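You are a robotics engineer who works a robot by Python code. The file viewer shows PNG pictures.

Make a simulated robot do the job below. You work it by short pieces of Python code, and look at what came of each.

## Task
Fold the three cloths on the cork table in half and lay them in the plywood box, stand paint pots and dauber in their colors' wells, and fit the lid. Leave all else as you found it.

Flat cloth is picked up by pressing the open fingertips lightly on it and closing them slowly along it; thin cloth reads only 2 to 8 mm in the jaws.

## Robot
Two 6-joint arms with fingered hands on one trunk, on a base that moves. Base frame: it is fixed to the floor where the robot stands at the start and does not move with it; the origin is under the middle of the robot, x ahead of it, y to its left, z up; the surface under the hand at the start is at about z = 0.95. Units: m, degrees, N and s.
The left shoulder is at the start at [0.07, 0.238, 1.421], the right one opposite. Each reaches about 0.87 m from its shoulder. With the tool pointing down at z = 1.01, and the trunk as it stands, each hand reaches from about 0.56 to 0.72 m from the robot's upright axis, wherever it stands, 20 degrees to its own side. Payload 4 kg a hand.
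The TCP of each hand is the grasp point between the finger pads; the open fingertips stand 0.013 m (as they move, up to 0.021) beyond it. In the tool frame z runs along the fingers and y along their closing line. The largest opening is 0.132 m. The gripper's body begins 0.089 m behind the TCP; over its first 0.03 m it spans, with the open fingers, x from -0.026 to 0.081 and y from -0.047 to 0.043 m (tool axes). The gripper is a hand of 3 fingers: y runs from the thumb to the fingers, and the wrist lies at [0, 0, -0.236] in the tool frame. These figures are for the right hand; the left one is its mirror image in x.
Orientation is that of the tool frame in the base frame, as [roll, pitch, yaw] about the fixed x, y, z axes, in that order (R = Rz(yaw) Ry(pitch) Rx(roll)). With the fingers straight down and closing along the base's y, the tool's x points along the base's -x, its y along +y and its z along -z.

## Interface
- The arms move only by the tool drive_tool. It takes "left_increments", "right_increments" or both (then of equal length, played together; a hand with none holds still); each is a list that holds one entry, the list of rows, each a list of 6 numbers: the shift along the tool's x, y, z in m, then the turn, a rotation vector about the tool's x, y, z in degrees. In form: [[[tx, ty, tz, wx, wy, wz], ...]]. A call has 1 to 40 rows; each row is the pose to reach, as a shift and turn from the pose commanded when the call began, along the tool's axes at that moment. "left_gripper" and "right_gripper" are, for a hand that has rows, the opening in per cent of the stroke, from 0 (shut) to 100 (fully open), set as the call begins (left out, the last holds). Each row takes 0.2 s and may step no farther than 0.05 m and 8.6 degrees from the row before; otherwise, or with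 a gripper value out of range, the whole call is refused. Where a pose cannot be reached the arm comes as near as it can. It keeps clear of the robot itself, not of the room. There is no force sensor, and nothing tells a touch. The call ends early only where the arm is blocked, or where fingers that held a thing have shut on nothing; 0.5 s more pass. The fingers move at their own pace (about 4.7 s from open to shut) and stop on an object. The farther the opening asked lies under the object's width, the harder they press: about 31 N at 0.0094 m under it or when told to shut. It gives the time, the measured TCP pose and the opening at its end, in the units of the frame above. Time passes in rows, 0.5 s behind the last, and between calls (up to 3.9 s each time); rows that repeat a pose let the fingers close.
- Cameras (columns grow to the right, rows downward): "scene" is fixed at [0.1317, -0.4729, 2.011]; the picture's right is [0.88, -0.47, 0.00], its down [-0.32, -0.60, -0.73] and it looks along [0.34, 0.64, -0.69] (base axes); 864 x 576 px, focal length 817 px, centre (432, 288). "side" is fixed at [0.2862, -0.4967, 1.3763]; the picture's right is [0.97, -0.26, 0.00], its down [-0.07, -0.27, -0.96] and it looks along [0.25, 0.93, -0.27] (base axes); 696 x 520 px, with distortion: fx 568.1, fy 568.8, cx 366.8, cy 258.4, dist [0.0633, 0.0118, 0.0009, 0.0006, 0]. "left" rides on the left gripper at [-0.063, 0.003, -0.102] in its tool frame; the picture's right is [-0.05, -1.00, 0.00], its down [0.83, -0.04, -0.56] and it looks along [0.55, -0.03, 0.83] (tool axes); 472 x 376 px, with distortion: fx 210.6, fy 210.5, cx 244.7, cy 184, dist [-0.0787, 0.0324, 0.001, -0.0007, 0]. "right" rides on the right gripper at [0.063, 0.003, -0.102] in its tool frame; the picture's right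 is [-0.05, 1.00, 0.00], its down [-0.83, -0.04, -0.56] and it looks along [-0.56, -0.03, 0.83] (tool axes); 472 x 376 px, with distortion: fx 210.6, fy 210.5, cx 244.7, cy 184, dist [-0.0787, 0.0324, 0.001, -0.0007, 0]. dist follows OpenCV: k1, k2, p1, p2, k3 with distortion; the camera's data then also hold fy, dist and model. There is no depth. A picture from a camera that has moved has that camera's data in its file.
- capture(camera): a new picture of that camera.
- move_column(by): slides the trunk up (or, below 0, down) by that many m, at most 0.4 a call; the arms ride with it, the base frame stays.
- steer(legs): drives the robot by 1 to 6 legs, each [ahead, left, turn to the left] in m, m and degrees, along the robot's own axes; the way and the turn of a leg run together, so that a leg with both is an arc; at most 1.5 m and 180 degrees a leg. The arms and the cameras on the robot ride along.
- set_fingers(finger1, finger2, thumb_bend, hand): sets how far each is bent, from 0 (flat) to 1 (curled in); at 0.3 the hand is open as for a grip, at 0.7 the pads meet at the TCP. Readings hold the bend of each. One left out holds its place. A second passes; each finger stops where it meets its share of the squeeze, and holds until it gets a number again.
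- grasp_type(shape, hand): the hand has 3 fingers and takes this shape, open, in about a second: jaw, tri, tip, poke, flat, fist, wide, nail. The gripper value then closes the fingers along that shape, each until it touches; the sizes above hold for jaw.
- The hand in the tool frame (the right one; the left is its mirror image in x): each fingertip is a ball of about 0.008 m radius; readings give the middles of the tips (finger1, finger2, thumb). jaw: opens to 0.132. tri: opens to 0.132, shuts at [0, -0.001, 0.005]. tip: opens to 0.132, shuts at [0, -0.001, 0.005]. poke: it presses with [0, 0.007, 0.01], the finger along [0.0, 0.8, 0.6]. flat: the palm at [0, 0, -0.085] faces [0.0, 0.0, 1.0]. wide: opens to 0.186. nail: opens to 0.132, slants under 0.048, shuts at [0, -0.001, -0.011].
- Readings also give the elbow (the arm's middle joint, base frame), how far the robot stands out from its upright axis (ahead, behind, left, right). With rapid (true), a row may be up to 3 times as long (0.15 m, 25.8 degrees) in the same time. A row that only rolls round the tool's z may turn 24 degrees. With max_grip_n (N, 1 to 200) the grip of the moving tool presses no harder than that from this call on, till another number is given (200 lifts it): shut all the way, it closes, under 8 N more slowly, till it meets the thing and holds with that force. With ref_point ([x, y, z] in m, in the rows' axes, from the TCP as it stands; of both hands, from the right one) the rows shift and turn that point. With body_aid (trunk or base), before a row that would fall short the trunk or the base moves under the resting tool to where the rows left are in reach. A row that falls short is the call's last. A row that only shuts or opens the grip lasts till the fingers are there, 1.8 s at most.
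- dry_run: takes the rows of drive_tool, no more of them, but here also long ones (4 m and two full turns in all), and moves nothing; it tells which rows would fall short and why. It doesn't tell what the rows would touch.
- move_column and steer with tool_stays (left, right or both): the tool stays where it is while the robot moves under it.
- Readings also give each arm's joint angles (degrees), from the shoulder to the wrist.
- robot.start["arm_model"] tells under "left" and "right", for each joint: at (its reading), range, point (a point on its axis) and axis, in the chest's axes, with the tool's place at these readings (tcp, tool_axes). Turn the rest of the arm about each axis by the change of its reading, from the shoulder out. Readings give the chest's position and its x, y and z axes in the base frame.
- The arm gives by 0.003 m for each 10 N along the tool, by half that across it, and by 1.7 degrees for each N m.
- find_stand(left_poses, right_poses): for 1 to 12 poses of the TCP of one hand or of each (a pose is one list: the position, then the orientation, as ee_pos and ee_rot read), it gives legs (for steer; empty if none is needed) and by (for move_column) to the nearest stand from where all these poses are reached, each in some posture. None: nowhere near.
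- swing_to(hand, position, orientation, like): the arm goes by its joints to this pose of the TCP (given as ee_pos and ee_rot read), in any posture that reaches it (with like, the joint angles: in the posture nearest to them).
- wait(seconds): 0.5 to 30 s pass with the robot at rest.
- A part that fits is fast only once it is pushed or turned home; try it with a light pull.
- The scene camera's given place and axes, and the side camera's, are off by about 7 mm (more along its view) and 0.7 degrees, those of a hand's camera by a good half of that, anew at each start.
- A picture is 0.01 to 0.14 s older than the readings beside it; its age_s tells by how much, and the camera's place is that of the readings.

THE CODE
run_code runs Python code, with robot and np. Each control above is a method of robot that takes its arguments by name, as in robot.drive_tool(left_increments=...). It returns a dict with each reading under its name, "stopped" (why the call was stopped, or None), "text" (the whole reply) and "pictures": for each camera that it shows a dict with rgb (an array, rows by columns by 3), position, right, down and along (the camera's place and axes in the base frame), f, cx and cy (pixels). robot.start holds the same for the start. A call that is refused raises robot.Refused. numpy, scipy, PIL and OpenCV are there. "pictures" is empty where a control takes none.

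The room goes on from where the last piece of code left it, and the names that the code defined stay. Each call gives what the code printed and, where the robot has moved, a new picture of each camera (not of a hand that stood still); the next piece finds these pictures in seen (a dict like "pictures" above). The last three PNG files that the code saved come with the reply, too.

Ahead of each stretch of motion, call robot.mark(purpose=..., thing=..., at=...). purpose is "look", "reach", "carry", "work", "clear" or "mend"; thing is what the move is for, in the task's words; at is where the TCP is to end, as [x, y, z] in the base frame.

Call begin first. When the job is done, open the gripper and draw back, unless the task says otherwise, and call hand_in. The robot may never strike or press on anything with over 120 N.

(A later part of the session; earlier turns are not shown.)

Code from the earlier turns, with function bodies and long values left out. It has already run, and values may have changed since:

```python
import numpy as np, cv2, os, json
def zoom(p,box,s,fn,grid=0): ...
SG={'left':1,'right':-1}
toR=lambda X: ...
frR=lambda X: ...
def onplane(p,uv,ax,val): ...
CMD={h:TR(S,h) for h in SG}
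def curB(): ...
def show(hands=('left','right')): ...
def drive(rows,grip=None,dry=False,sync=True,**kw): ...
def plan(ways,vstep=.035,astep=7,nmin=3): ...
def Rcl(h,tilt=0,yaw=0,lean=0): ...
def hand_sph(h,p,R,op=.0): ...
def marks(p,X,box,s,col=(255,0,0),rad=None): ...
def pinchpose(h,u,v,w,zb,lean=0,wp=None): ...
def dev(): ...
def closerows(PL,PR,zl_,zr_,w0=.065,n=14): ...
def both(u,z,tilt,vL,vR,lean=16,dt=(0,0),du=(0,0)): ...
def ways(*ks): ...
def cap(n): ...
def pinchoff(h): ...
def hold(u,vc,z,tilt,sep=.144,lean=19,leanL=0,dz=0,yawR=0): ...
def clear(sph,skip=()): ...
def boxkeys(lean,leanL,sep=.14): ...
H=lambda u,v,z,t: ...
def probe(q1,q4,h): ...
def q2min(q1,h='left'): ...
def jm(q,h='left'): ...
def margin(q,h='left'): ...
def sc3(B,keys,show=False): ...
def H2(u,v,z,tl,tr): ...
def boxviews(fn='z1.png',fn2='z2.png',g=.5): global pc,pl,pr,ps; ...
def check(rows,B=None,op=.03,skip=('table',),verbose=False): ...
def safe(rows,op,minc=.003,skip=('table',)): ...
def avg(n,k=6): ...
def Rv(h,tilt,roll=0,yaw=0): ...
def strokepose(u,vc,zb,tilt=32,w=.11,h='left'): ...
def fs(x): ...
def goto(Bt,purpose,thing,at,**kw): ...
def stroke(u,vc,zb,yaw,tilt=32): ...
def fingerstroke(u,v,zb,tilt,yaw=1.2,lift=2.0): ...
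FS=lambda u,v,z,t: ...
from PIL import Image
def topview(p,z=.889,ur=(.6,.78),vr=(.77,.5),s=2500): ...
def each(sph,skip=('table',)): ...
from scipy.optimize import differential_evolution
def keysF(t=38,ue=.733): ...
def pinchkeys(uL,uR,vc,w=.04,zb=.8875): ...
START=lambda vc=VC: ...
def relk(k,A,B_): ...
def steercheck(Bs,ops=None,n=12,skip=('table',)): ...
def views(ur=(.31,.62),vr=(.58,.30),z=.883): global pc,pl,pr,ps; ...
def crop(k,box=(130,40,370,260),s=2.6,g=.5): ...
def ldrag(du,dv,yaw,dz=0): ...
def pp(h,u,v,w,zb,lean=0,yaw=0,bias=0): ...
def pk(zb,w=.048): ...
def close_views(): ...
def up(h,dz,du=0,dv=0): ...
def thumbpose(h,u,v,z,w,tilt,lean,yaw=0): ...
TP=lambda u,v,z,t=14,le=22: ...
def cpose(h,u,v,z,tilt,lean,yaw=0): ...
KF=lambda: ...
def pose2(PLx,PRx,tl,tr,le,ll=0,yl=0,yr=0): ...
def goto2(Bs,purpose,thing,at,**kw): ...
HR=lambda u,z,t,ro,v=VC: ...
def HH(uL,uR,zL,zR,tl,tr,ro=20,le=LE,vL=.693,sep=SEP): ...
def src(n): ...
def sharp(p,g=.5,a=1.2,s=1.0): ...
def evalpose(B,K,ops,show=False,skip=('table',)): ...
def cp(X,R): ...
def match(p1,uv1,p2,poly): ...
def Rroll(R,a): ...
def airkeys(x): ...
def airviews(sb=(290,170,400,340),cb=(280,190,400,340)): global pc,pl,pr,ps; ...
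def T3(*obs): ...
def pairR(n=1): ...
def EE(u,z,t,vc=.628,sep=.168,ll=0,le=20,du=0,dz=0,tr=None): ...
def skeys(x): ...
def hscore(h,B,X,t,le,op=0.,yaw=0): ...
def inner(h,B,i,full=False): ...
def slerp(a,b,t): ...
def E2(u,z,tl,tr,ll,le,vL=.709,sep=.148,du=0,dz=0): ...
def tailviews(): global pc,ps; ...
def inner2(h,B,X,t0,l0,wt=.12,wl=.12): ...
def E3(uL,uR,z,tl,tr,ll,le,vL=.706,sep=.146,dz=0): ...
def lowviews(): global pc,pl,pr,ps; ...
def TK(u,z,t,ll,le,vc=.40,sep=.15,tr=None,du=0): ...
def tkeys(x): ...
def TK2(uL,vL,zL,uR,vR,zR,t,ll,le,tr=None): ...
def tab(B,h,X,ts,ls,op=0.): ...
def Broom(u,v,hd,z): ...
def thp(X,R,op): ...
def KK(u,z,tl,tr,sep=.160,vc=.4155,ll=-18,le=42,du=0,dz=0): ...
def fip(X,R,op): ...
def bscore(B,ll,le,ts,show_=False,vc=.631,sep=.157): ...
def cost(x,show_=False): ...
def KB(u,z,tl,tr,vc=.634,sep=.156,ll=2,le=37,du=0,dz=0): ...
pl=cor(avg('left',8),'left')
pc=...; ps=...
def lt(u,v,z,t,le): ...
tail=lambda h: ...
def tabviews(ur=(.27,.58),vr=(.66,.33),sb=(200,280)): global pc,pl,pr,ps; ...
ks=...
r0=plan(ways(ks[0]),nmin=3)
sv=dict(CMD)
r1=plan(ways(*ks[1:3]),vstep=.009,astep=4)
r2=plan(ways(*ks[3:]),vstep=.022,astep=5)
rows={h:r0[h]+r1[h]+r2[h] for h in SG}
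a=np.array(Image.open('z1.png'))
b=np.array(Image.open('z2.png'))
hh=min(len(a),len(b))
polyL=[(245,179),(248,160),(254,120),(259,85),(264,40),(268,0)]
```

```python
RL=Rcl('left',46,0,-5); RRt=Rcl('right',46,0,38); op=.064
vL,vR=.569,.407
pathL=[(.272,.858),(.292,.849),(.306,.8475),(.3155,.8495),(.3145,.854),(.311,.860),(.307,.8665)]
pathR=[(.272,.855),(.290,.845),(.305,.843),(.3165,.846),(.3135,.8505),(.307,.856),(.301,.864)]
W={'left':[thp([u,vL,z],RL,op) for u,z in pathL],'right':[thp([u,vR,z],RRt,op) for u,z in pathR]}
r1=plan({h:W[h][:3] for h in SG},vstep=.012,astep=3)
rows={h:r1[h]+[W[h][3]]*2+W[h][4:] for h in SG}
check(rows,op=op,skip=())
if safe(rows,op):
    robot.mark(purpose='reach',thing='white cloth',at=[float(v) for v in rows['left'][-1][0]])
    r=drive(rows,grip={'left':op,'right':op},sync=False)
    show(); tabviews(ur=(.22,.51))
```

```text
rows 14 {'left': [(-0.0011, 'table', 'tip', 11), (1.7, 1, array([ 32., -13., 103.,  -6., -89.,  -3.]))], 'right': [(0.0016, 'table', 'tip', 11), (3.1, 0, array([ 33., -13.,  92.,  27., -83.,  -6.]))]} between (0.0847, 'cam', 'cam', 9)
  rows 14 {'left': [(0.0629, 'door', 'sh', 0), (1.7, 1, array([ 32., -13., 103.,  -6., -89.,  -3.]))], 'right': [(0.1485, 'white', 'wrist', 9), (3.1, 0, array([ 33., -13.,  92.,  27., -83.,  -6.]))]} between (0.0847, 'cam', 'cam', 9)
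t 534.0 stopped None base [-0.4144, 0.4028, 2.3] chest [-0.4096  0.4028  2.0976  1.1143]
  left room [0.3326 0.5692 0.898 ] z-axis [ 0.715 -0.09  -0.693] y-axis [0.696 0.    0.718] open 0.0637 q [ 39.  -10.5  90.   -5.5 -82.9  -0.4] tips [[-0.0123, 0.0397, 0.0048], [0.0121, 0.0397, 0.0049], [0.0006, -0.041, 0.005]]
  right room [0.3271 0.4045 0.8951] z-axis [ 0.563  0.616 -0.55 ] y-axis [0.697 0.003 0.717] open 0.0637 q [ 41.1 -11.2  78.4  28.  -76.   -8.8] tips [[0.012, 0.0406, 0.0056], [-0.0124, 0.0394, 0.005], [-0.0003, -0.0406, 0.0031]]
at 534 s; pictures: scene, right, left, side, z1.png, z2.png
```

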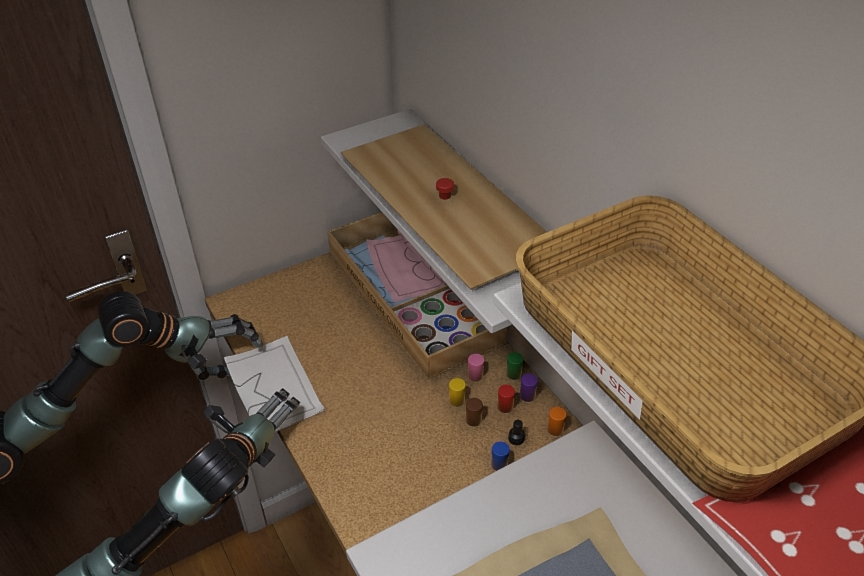

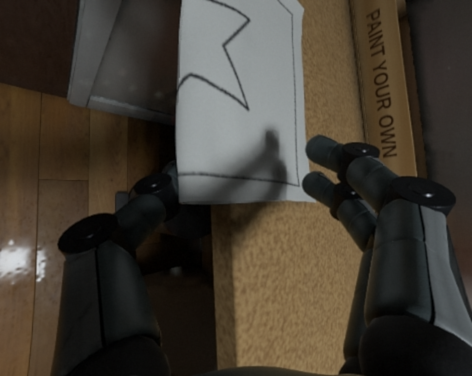

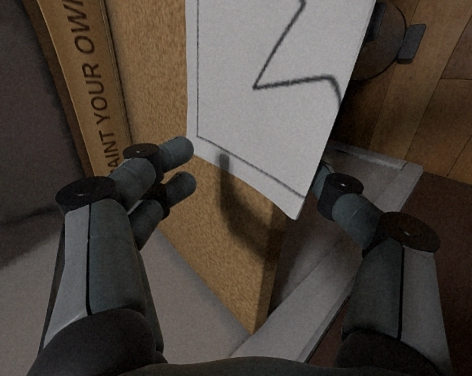

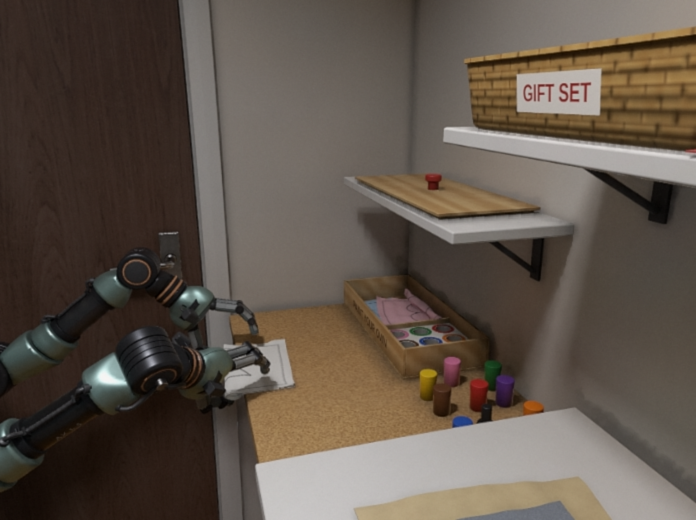

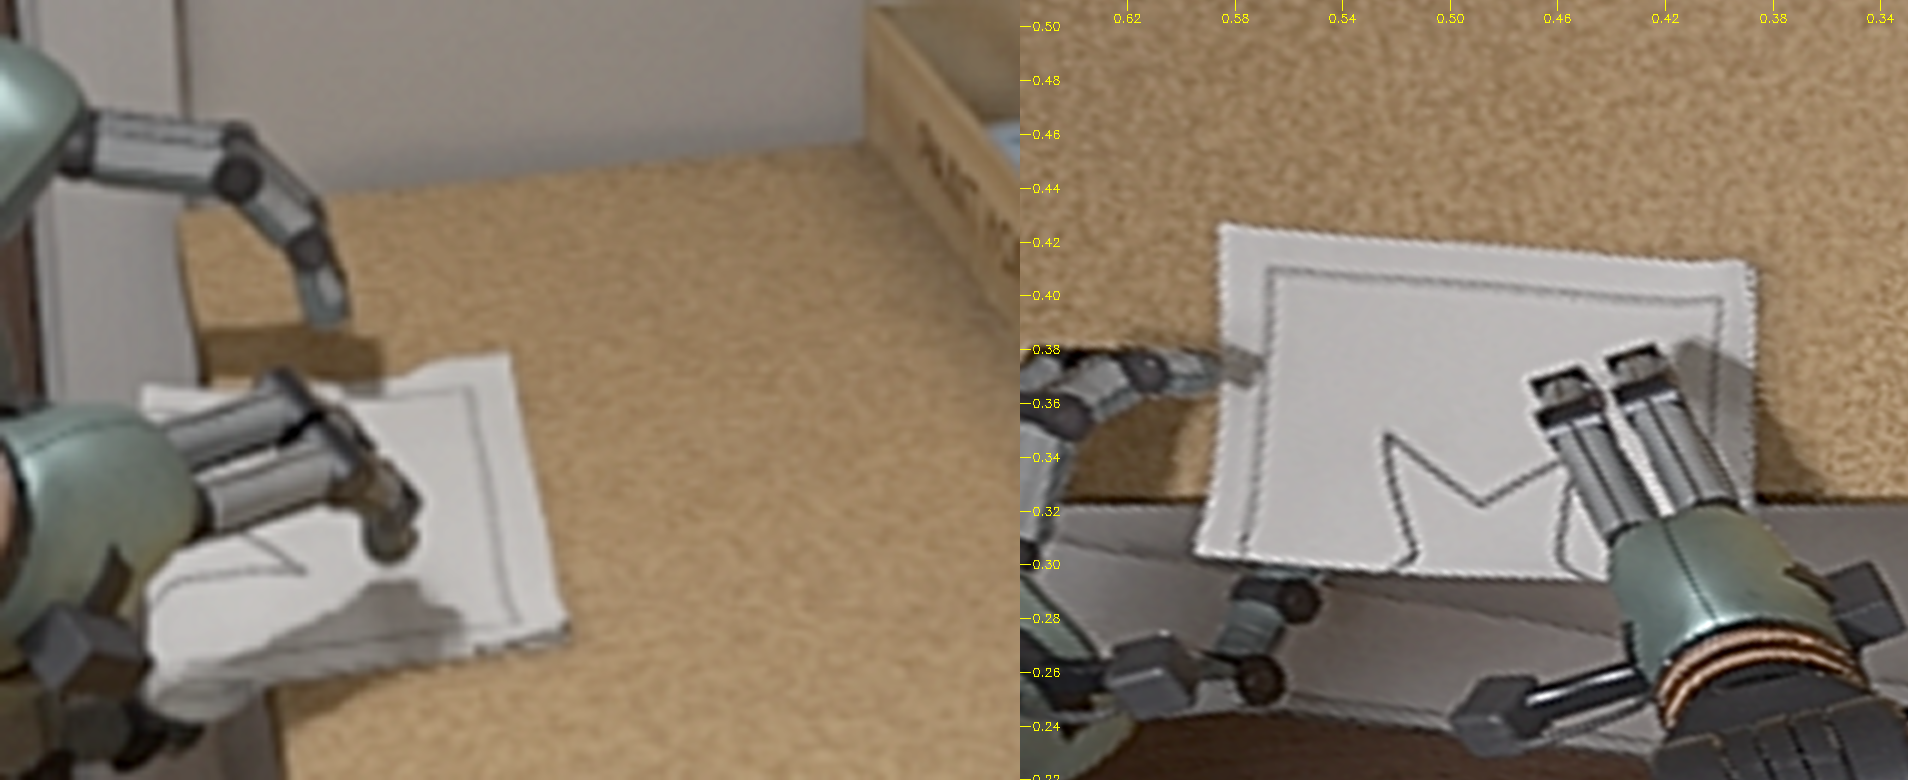

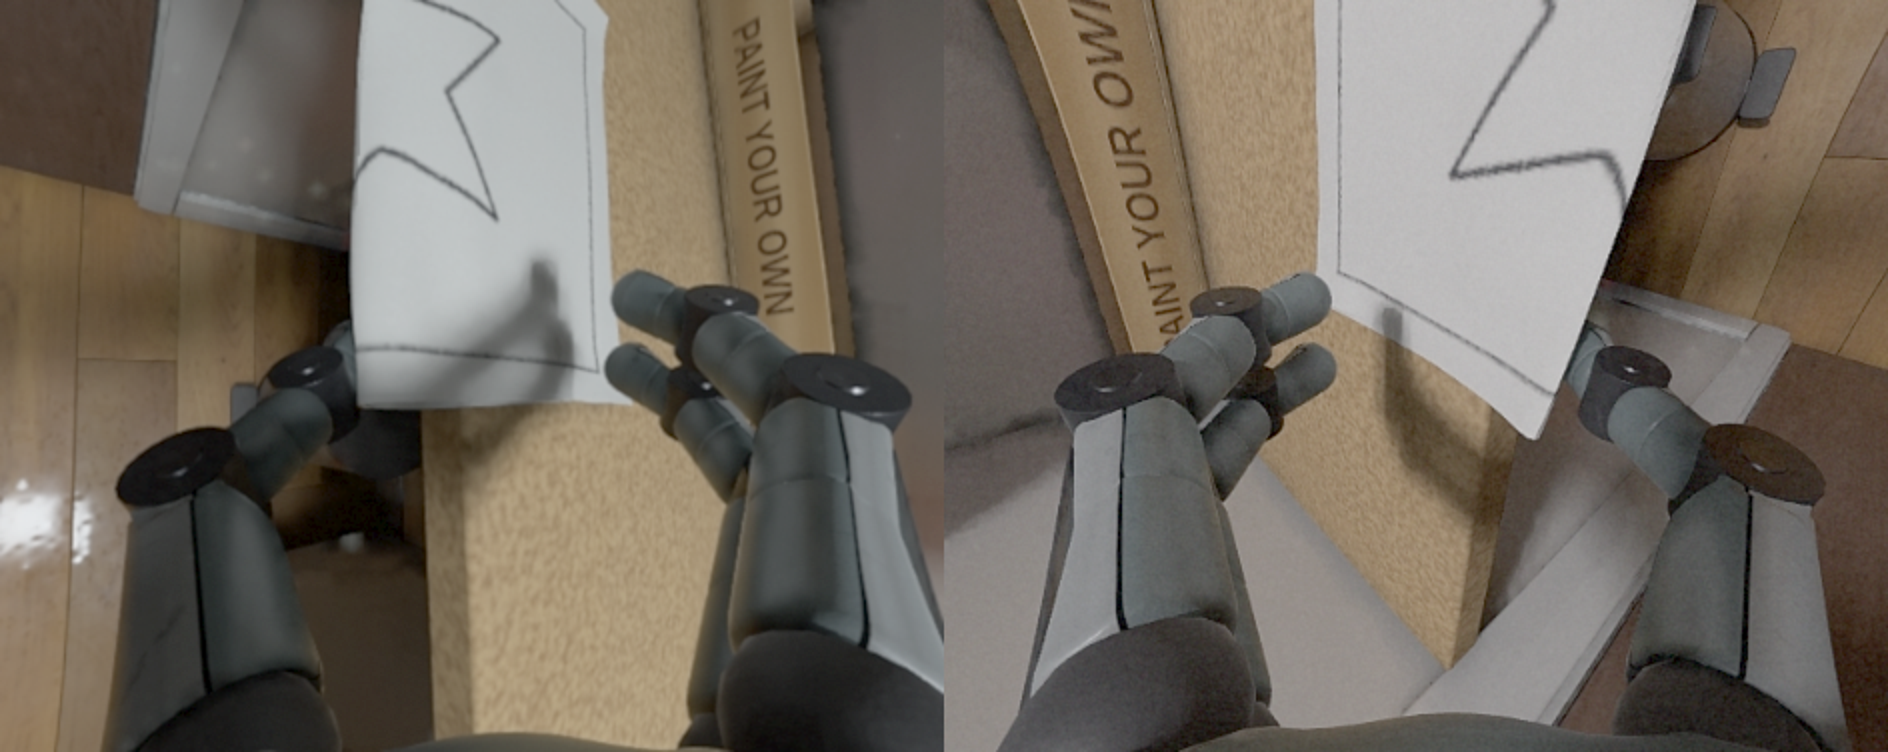

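```python
n=12; rows={}
for h,R,vs,us,zs in (('left',RL,(.569,.571,.5695),(.307,.3135,.3125,.3115),(.8665,.872,.886)),('right',RRt,(.407,.407,.4085),(.301,.306,.305,.303),(.864,.870,.885))):
    rr=[]
    for i in range(n):
        o=max(0,.0637-.0056*(i+1)); f=(i+1)/n
        rr.append(thp([np.interp(f,[0,.35,.7,1],us),np.interp(f,[0,.7,1],vs),np.interp(f,[0,.4,1],zs)],R,o))
    rows[h]=rr+[rr[-1]]*2
if safe(rows,.02):
    robot.mark(purpose='reach',thing='white cloth',at=[float(v) for v in rows['left'][-1][0]])
    r=drive(rows,grip={'left':0,'right':0},sync=False)
    show(); dev(); tabviews(ur=(.22,.51))
```

```text
rows 14 {'left': [(0.0628, 'door', 'sh', 0), (4.0, 11, array([ 36., -11.,  95.,  -7., -84.,  -1.]))], 'right': [(0.1617, 'white', 'wrist', 0), (4.7, 13, array([ 37., -12.,  85.,  27., -78.,  -8.]))]} between (0.0847, 'cam', 'cam', 11)
t 537.2 stopped None base [-0.4144, 0.4028, 2.3] chest [-0.4096  0.4028  2.0976  1.1143]
  left room [0.3151 0.5696 0.8954] z-axis [ 0.716 -0.09  -0.692] y-axis [0.695 0.    0.719] open 0.0 q [ 36.  -11.3  94.7  -6.2 -84.6  -1.2] tips [[-0.0123, 0.0065, 0.0073], [0.0121, 0.0029, 0.0057], [-0.0002, -0.0046, 0.0049]]
  right room [0.3077 0.4063 0.893 ] z-axis [ 0.563  0.616 -0.55 ] y-axis [0.697 0.003 0.717] open 0.0 q [ 37.5 -12.3  84.1  26.6 -78.2  -8.3] tips [[0.0127, 0.0038, 0.0052], [-0.0117, 0.0049, 0.0058], [0.0001, -0.0061, 0.0041]]
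   left meas-cmd mm [ 0.2 -0.2  0.2] deg [-0.1  0.  -0.1] tips [[0.3241, 0.5567, 0.8958], [0.322, 0.5811, 0.8928], [0.3154, 0.569, 0.8887]]
   right meas-cmd mm [ 0.7  0.2 -0.7] deg [-0.1  0.2  0.2] tips [[0.3076, 0.4195, 0.8983], [0.3196, 0.4006, 0.8883], [0.3057, 0.4089, 0.8864]]
at 537 s; pictures: scene, right, left, side, z1.png, z2.png
```

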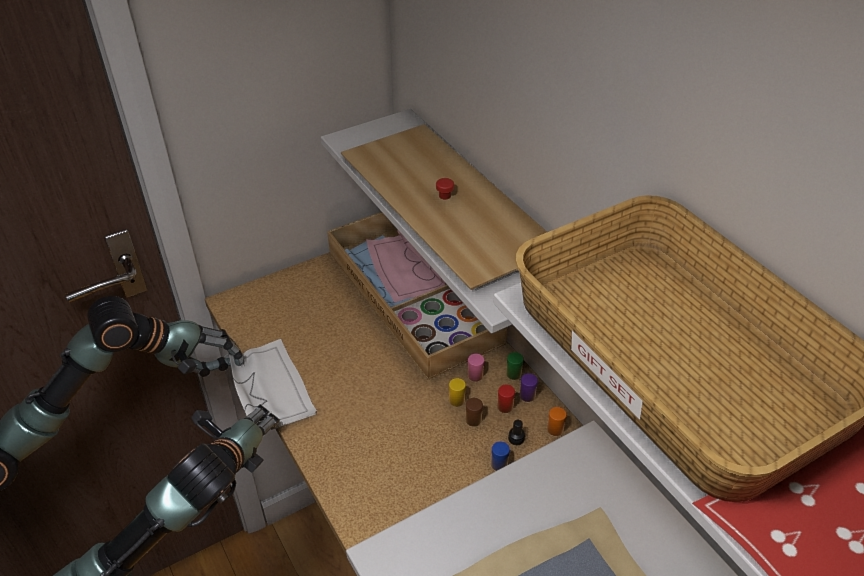

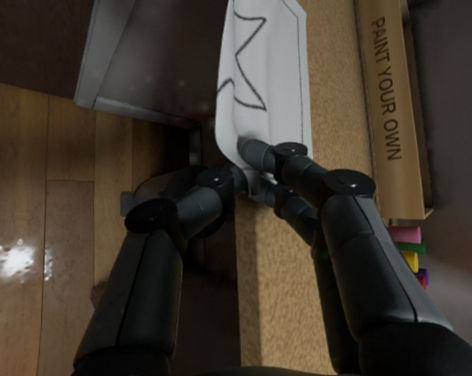

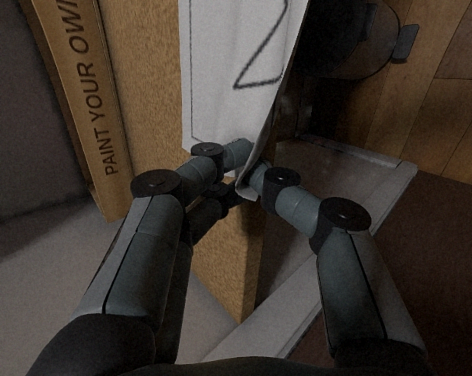

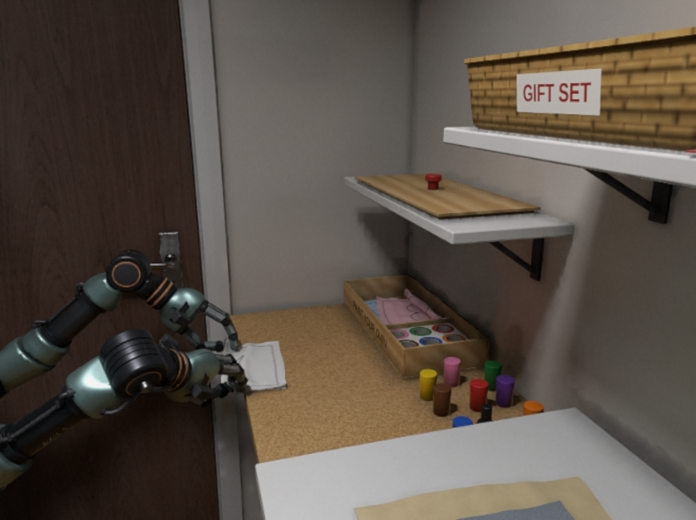

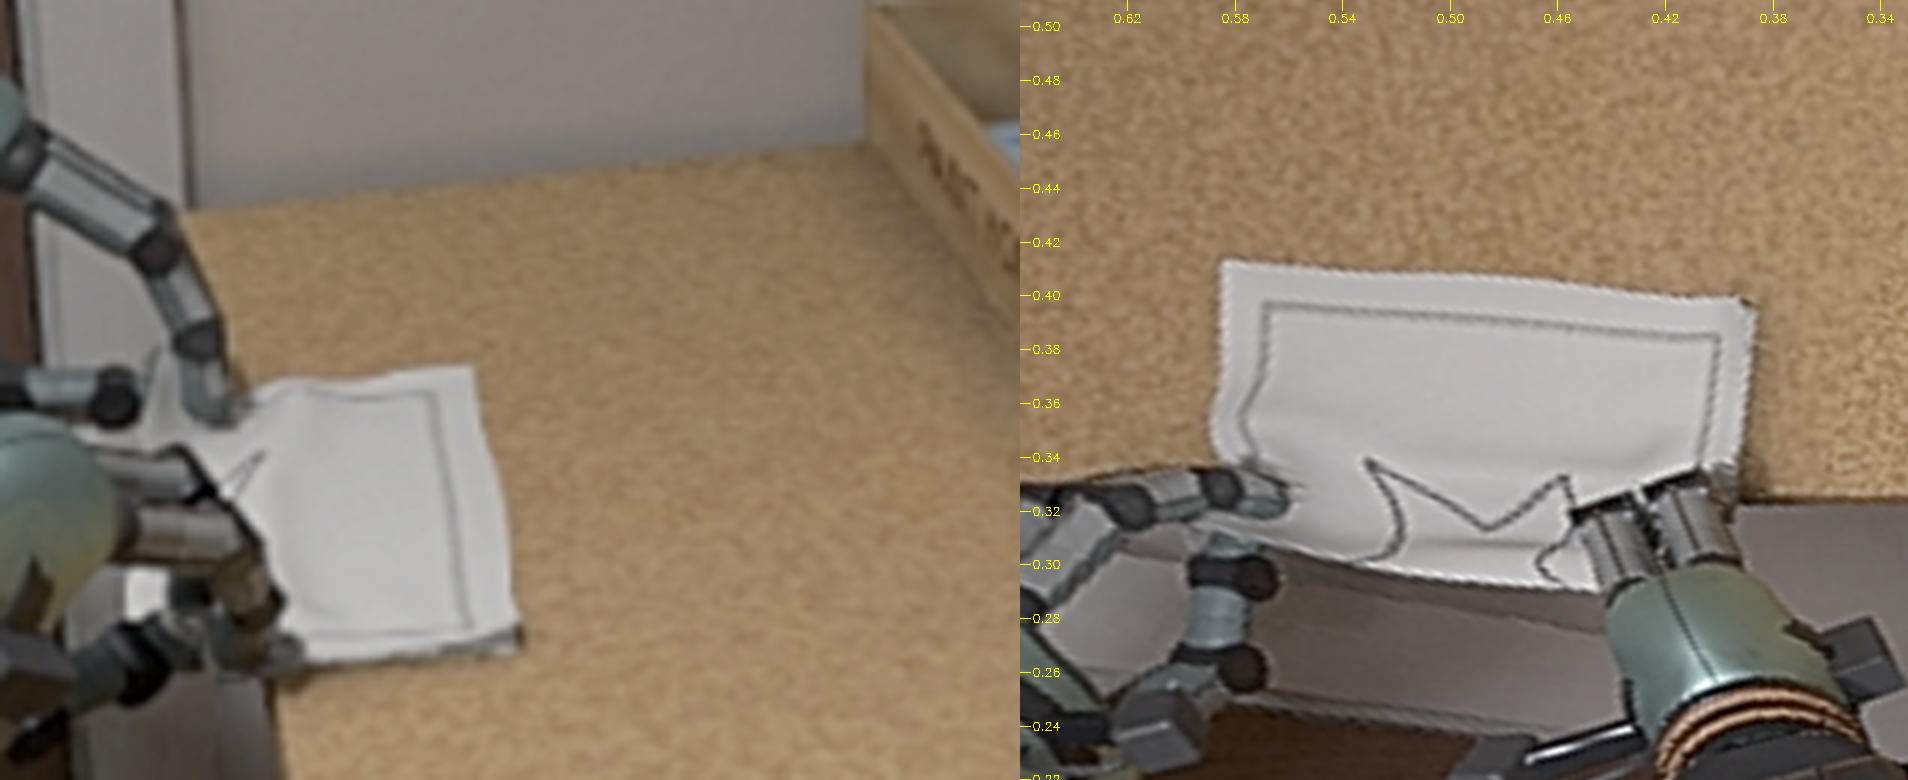

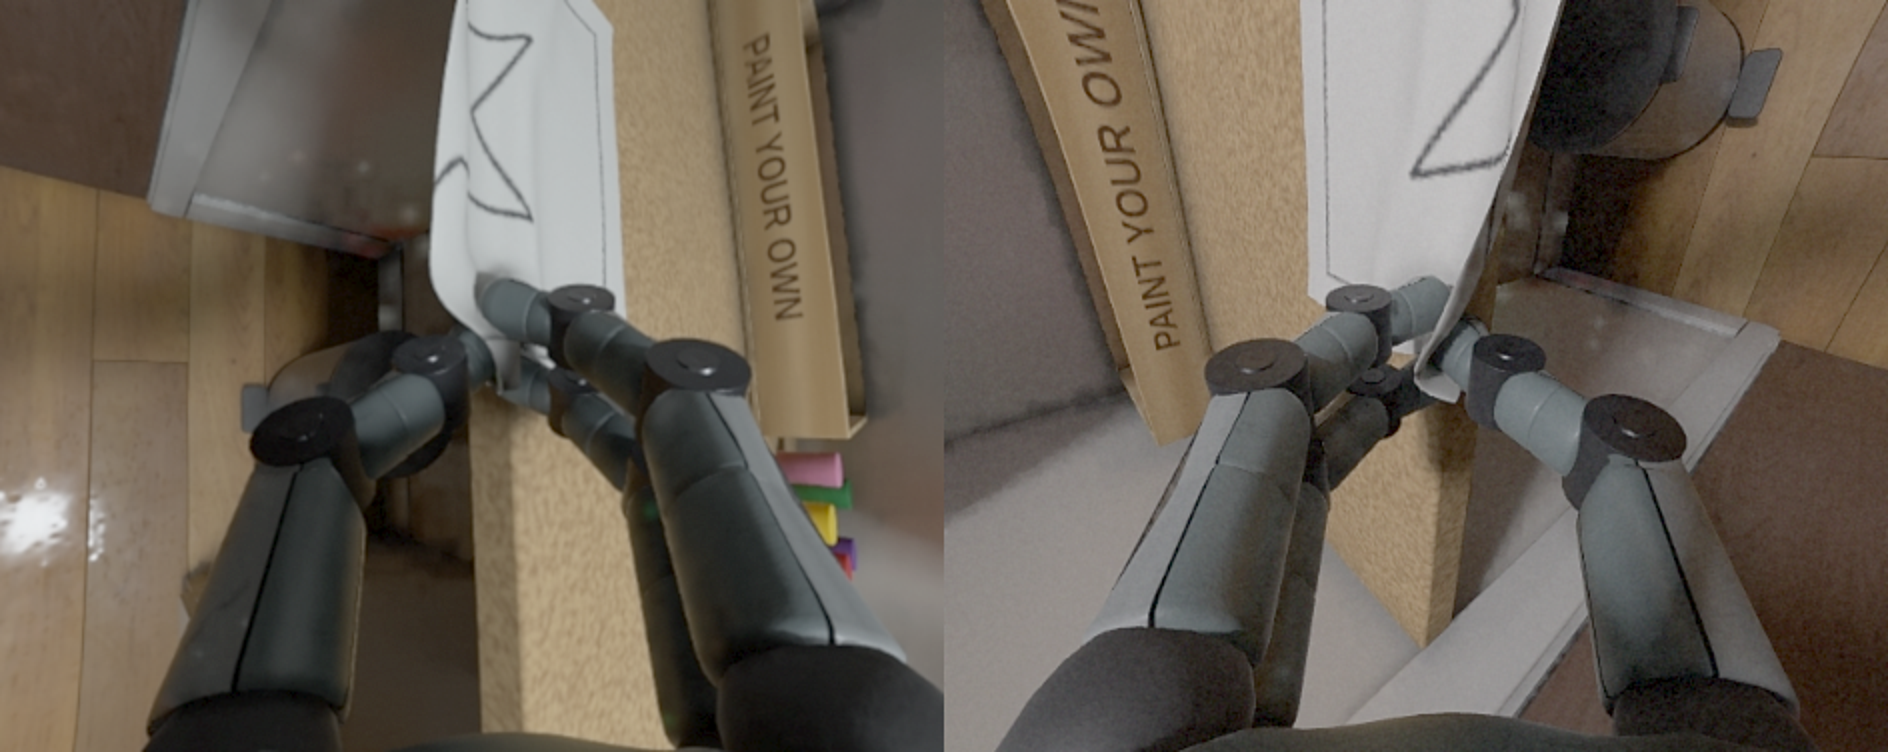

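```python
bk=[(.625,1.0),(.645,.968),(.68,.950),(.698,.923),(.733,.925)]
def bscore(B,ll,le,ts,show_=False,vc=.633,sep=.159):
    w=99
    for (u,z),(tl,tr) in zip(bk,ts):
        K={'left':cp([u,vc+sep/2,z],Rcl('left',tl,0,ll)),'right':cp([u,vc-sep/2,z],Rcl('right',tr,0,le))}
        w=min(w,evalpose(B,K,{'left':.005 if u<.73 else .02,'right':.005 if u<.73 else .02},show_,skip=()))
    return w
def cost(x,show_=False):
    B=np.array(x[:4]); ts=[(x[6],x[7]),(x[8]+4,x[9]+1),(x[8]+2,x[9]),(x[8],x[9]),(x[8]+4,x[9]+1)]
    return -min(bscore(B,x[4],x[5],ts,show_),7)+.05*abs(x[5]-38)+.1*abs(x[4]+5)+.03*(x[8]+x[9])
f=lambda y,s=False:cost(np.r_[y[:3],1.1143,y[3:]],s)
res=differential_evolution(f,[(-.16,-.064),(.30,.434),(2,17),(-3,9),(25,42),(30,60),(28,60),(28,45),(22,45)],maxiter=60,popsize=8,seed=1,tol=1e-4,polish=False)
print(res.x.round(3),res.fun); f(res.x,True)
```

```text
[-0.067  0.365 16.488  3.252 38.996 39.98  30.666 36.627 27.132] -4.212257296960404
   left [0.622 0.712 1.004] [ 57.  -6.  81.  -0. -99.  -9.] 16.5 {'handle': (0.0198, 'elbow')}
   right [0.623 0.551 1.003] [ 53. -19.  82.  12. -94.  20.] 7.4 {'shelf': (0.0187, 'wrist')}
   between (0.0715, 'cam', 'cam')
   left [0.642 0.712 0.971] [ 56.  -7.  76.  -0. -92.  -9.] 23.3 {'handle': (0.0245, 'elbow'), 'bfront': (0.0149, 'finger')}
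   right [0.643 0.551 0.971] [ 54. -17.  75.  16. -90.  20.] 15.8 {'shelf': (0.0211, 'wrist'), 'bfront': (0.0184, 'finger')}
   between (0.0727, 'cam', 'cam')
   left [0.677 0.712 0.954] [ 62.  -7.  61.  -1. -85.  -8.] 21.7 {'handle': (0.0175, 'elbow'), 'bfront': (0.0091, 'finger'), 'bleft': (0.0256, 'tip')}
   right [0.678 0.551 0.953] [ 59. -13.  62.  19. -83.  18.] 22.0 {'shelf': (0.0205, 'wrist'), 'bfront': (0.0152, 'finger'), 'bdiv': (0.0295, 'finger')}
   between (0.0723, 'cam', 'cam')
   left [0.695 0.712 0.927] [ 65.  -7.  50.  -1. -79.  -8.] 16.1 {'handle': (0.0188, 'elbow'), 'bfront': (0.0086, 'finger'), 'bleft': (0.0227, 'tip')}
   right [0.696 0.551 0.926] [ 60. -12.  55.  21. -77.  15.] 18.3 {'bfront': (0.0197, 'finger'), 'bdiv': (0.0061, 'finger')}
   between (0.0715, 'cam', 'cam')
   left [0.73  0.712 0.928] [ 71.  -7.  36.   0. -67.  -7.] 9.1 {'back': (0.0228, 'tip'), 'handle': (0.0222, 'elbow'), 'bback': (0.0128, 'tip'), 'bleft': (0.0227, 'tip')}
   right [0.731 0.551 0.928] [ 69. -10.  37.  25. -69.  11.] 9.5 {'back': (0.008, 'finger'), 'bback': (0.0035, 'finger'), 'bdiv': (0.0056, 'finger')}
   between (0.0727, 'cam', 'cam')
at 537 s; pictures: none, as the robot has not moved
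```

```python
BX=np.array([-.065,.367,16.4,1.1143])
def KB(u,z,tl,tr,vc=.633,sep=.159,ll=3,le=39,du=0,dz=0): return KK(u,z,tl,tr,sep=sep,vc=vc,ll=ll,le=le,du=du,dz=dz)
K1=KB(.622,1.003,42,31); kc=relk(K1,BX,curB()); print({h:toR(kc[h][0]).round(3) for h in SG})
mid={h:(lambda s:(s[0]+frR(np.array([.008,0,.012])),s[1]))(slerp(CMD[h],kc[h],.33)) for h in SG}
rows=plan(ways(mid,kc),vstep=.012,astep=3)
print([round(float(np.linalg.norm((a[0]+a[1][:,2]*.0046)-(b[0]+b[1][:,2]*.0046))),4) for a,b in zip(rows['left'],rows['right'])])
if safe(rows,0):
    robot.mark(purpose='carry',thing='white cloth',at=[float(v) for v in rows['left'][-1][0]])
    r=drive(rows,sync=False)
    show(); dev(); print(steercheck([BX],skip=())); airviews((170,260,300,420),(180,290,340,470))
```

```text
{'left': array([0.34 , 0.587, 1.006]), 'right': array([0.301, 0.43 , 1.006])}
[0.1607, 0.1605, 0.1602, 0.1599, 0.1596, 0.1592, 0.1589, 0.1587, 0.1587, 0.1587, 0.1588, 0.1589, 0.159]
  rows 13 {'left': [(0.0628, 'door', 'sh', 0), (4.2, 0, array([ 36., -11.,  95.,  -6., -85.,  -1.]))], 'right': [(0.1748, 'white', 'wrist', 0), (1.9, 12, array([ 53., -20.,  83.,  12., -95.,  20.]))]} between (0.0725, 'cam', 'cam', 12)
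t 540.7 stopped None base [-0.4144, 0.4028, 2.3] chest [-0.4092  0.4032  2.0976  1.1143]
  left room [0.3406 0.5871 1.0069] z-axis [ 0.659 -0.113 -0.744] y-axis [ 0.722 -0.185  0.667] open 0.0 q [ 56.   -6.1  84.2   0.3 -98.4  -8.9] tips [[-0.0123, 0.0065, 0.0073], [0.0121, 0.0021, 0.0047], [-0.0002, -0.0046, 0.0049]]
  right room [0.3023 0.43   1.0053] z-axis [ 0.542  0.51  -0.667] y-axis [ 0.831 -0.211  0.514] open 0.0 q [ 53.  -19.5  83.   11.9 -95.1  19.7] tips [[0.0127, 0.0038, 0.0052], [-0.0115, 0.0038, 0.0049], [-0.0007, -0.0053, 0.004]]
   left meas-cmd mm [0.5 0.4 0.5] deg [ 0.1  0.1 -0. ] tips [[0.3475, 0.573, 1.0053], [0.3478, 0.5979, 1.0053], [0.3404, 0.5872, 1.0002]]
   right meas-cmd mm [ 0.9  0.3 -0.8] deg [-0.1  0.1  0. ] tips [[0.3067, 0.4425, 1.0106], [0.3095, 0.4221, 0.9978], [0.3001, 0.4326, 0.9995]]
  steer {'left': (0.0215, 'handle', 'elbow', np.float64(1.0)), 'right': (0.0194, 'table', 'elbow', np.float64(1.0))}
0.0194
at 542 s; pictures: scene, right, left, side, z1.png, z2.png, z3.png
```

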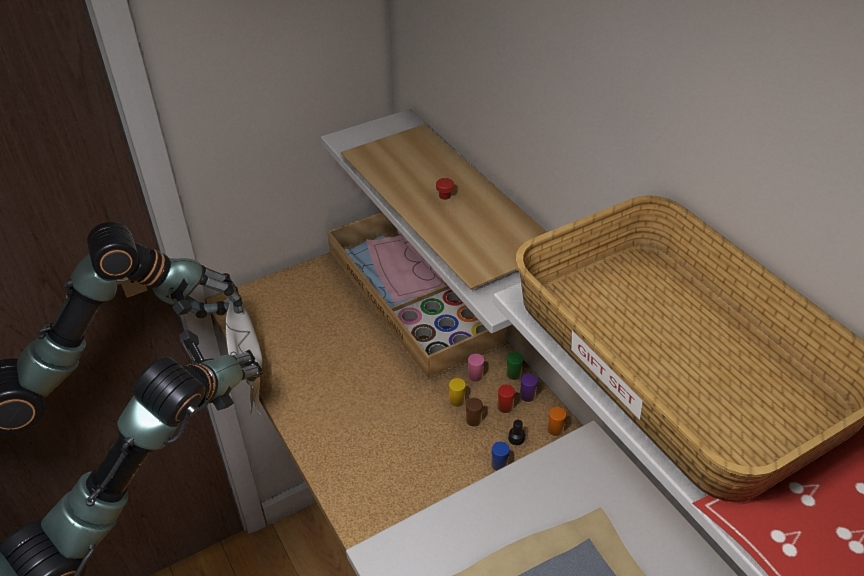

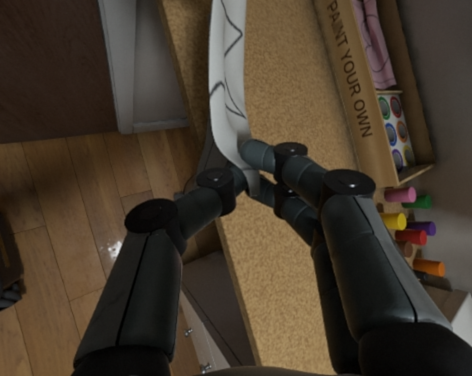

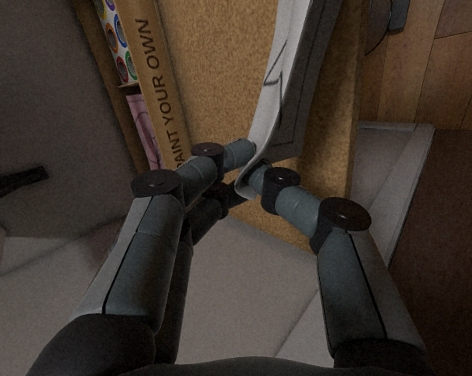

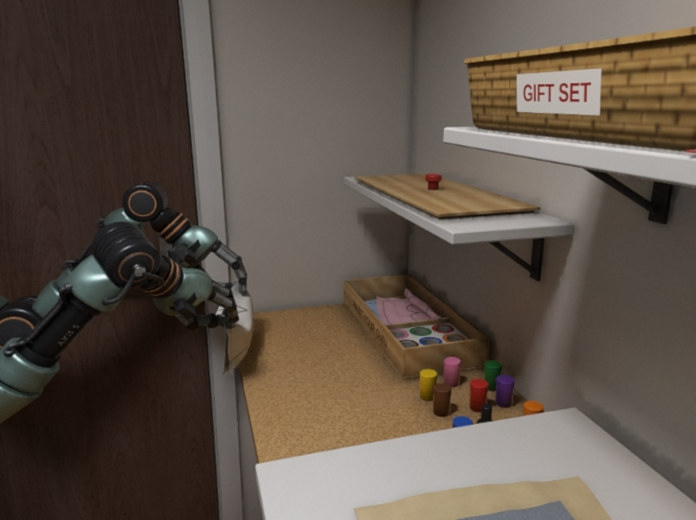

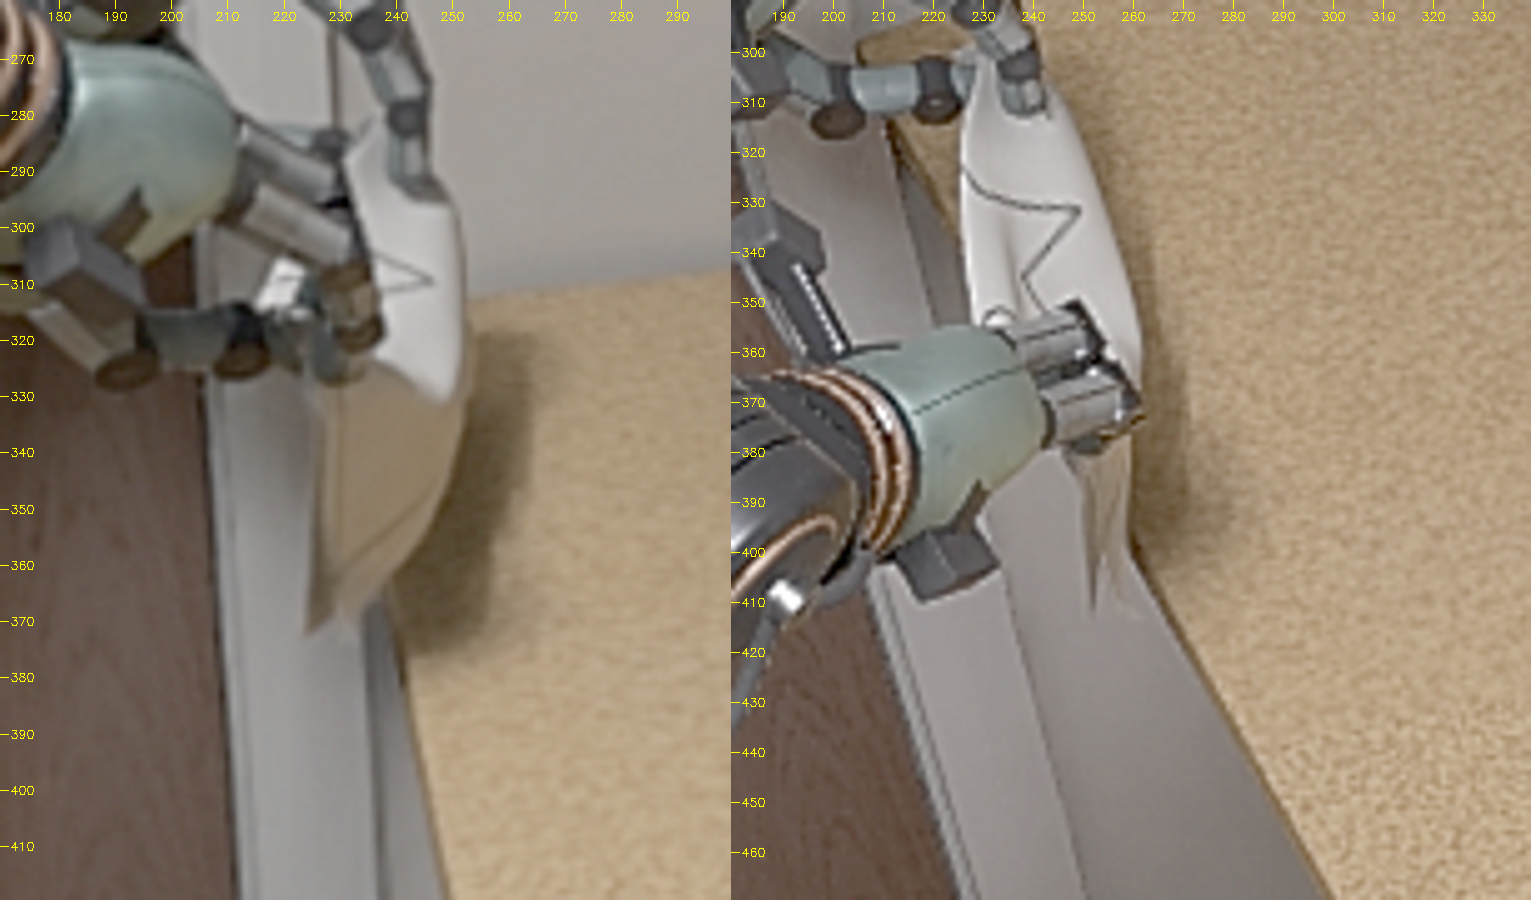

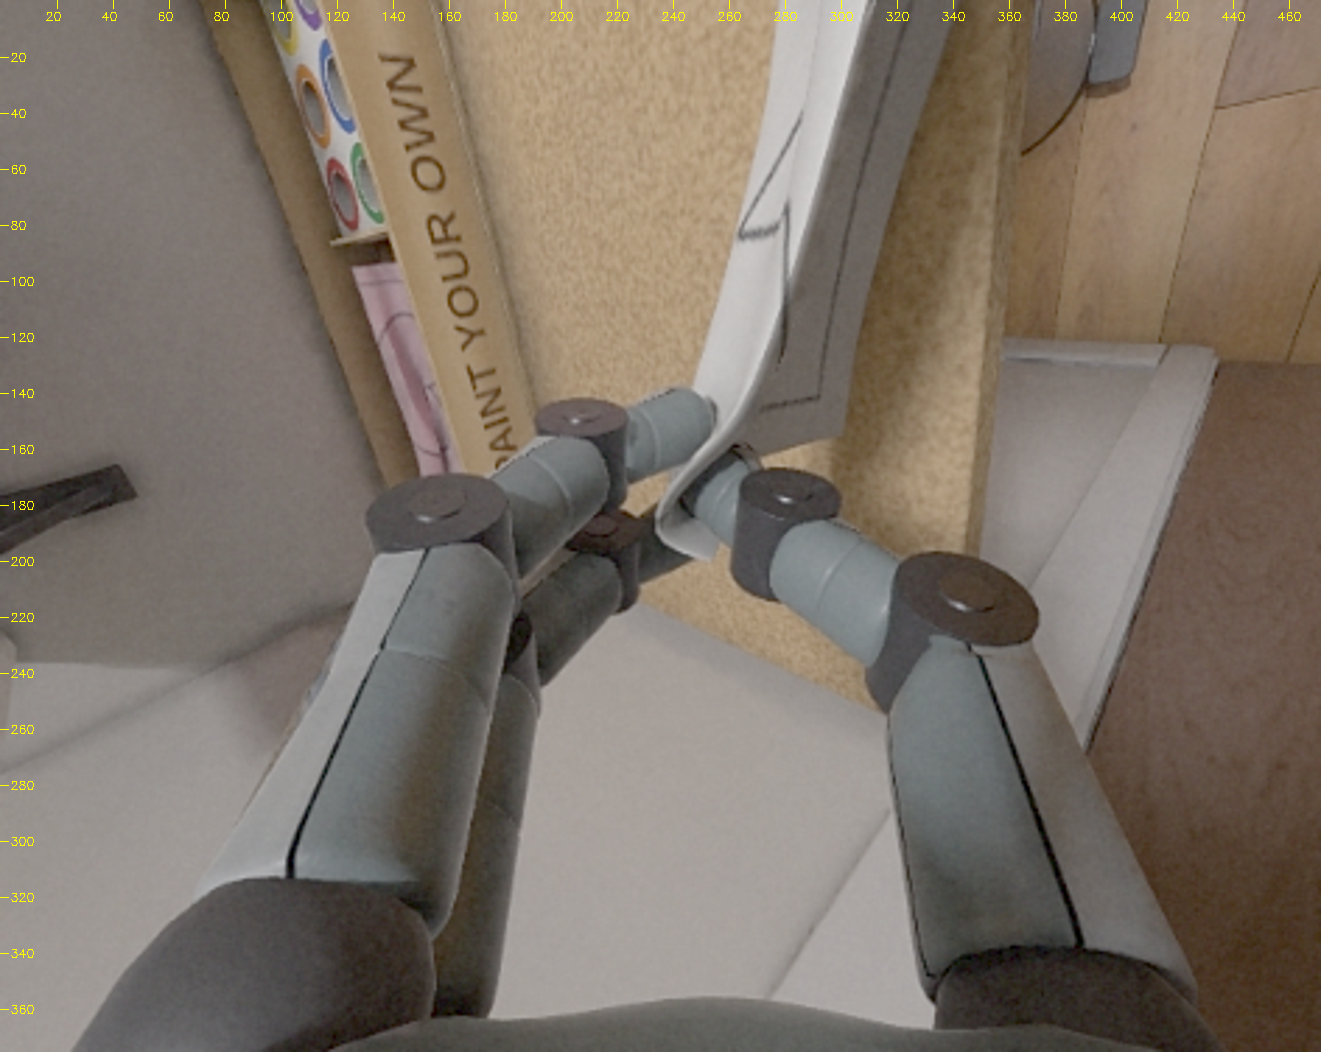

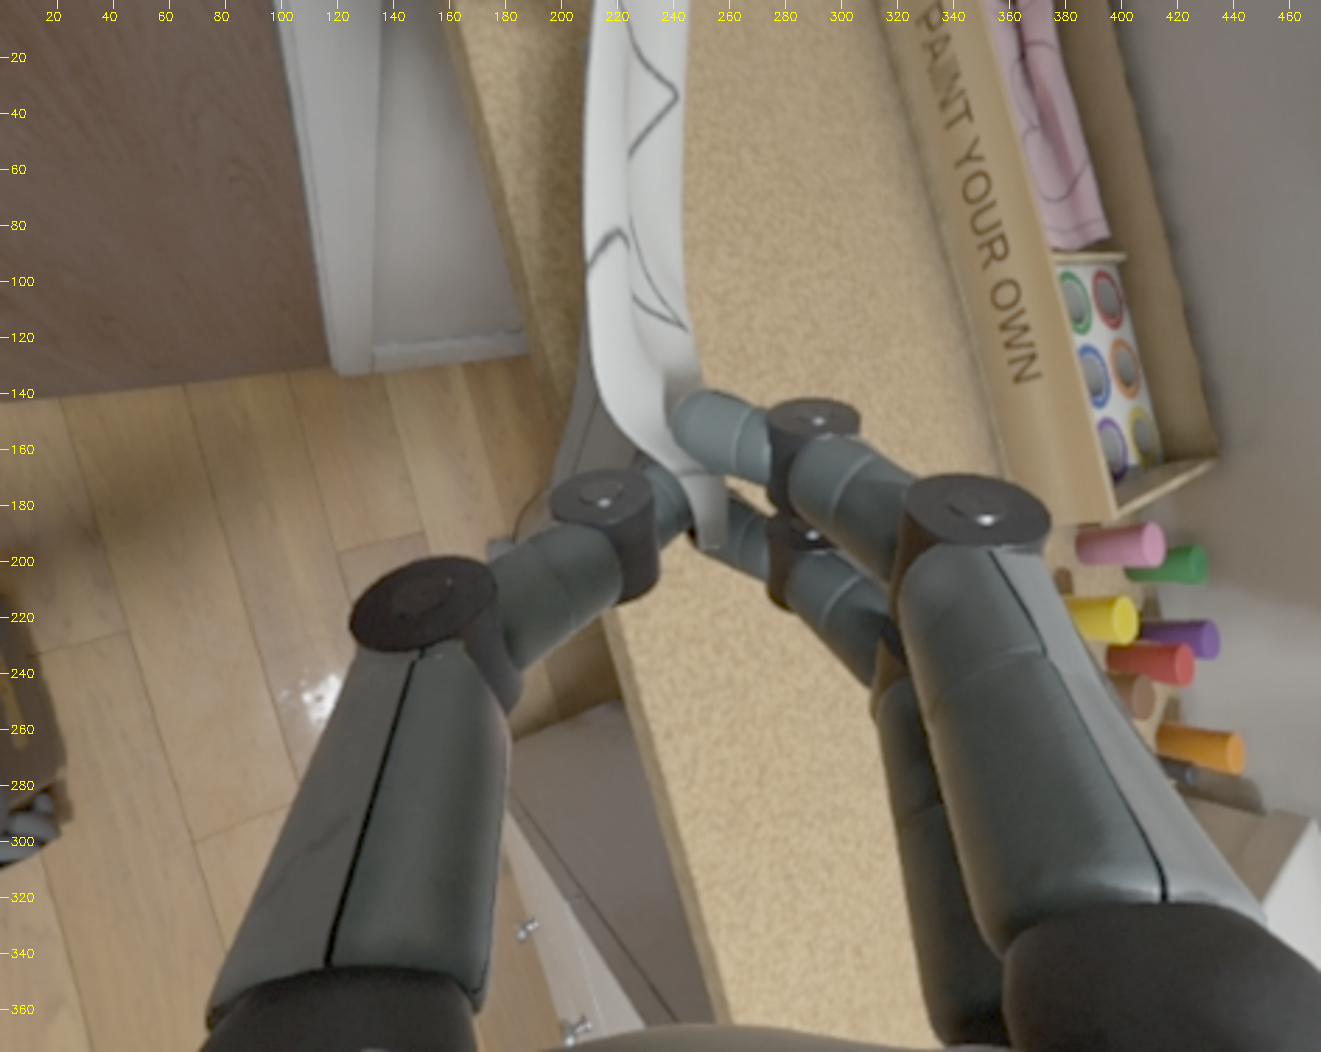

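```python
r=goto(BX,'carry','white cloth',K1['left'][0]); show(); print(curB())
ks=[KB(.632,.980,40,29),KB(.650,.964,38,28),KB(.672,.953,37,27)]
rows=plan(ways(*ks),vstep=.009,astep=3)
if not r['stopped'] and safe(rows,0,skip=(),minc=.005):
    robot.mark(purpose='carry',thing='white cloth',at=[float(v) for v in rows['left'][-1][0]])
    r=drive(rows,sync=False)
    show(); dev(); lowviews()
```

```text
leg [0.33445109764021114, -0.09246885873176564, 14.302443102141641]
t 544.8 stopped None base [-0.0725, 0.3632, 16.6] chest [-0.0676  0.3646 16.3672  1.1142]
  left room [0.6167 0.7092 1.0051] z-axis [ 0.665  0.052 -0.745] y-axis [ 0.746 -0.002  0.666] open 0.0 q [ 56.   -6.2  84.1   0.3 -98.3  -8.9] tips [[-0.0123, 0.0065, 0.0073], [0.0121, 0.0021, 0.0047], [-0.0002, -0.0046, 0.0049]]
  right room [0.6181 0.5482 1.0045] z-axis [ 0.398  0.629 -0.668] y-axis [0.858 0.002 0.513] open 0.0 q [ 53.  -19.5  83.   11.9 -95.   19.7] tips [[0.012, 0.0034, 0.0053], [-0.0115, 0.0038, 0.0049], [-0.0007, -0.0053, 0.004]]
[-0.0676  0.3646 16.3672  1.1142]
  rows 12 {'left': [(0.0132, 'bfront', 'finger', 10), (13.9, 0, array([ 56.,  -6.,  84.,   0., -98.,  -9.]))], 'right': [(0.0158, 'bfront', 'finger', 11), (2.0, 0, array([ 53., -20.,  83.,  12., -95.,  20.]))]} between (0.0718, 'cam', 'cam', 0)
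t 548.2 stopped None base [-0.0723, 0.3632, 16.6] chest [-0.0679  0.3644 16.3743  1.1143]
  left room [0.6688 0.7121 0.9575] z-axis [ 0.602  0.053 -0.797] y-axis [ 0.798 -0.005  0.603] open 0.0 q [ 62.5  -6.4  62.1  -0.5 -87.4  -8.7] tips [[-0.0123, 0.0065, 0.0073], [0.0121, 0.0021, 0.0047], [-0.0002, -0.0046, 0.0049]]
  right room [0.6699 0.5502 0.9566] z-axis [ 0.355  0.632 -0.689] y-axis [ 0.889 -0.001  0.458] open 0.0 q [ 58.1 -13.9  64.4  18.9 -84.4  18.3] tips [[0.012, 0.0046, 0.0044], [-0.0115, 0.0038, 0.0049], [-0.0007, -0.0053, 0.004]]
   left meas-cmd mm [-0.4 -0.1  0.8] deg [ 0.2 -0.1 -0.2] tips [[0.6787, 0.7002, 0.955], [0.673, 0.7244, 0.9556], [0.6681, 0.7122, 0.9508]]
   right meas-cmd mm [-0.4 -0.4  0.4] deg [ 0.2 -0.2  0. ] tips [[0.6721, 0.5623, 0.9624], [0.6784, 0.5444, 0.9485], [0.6668, 0.5522, 0.951]]
at 550 s; pictures: scene, right, left, side, z1.png, z2.png
```

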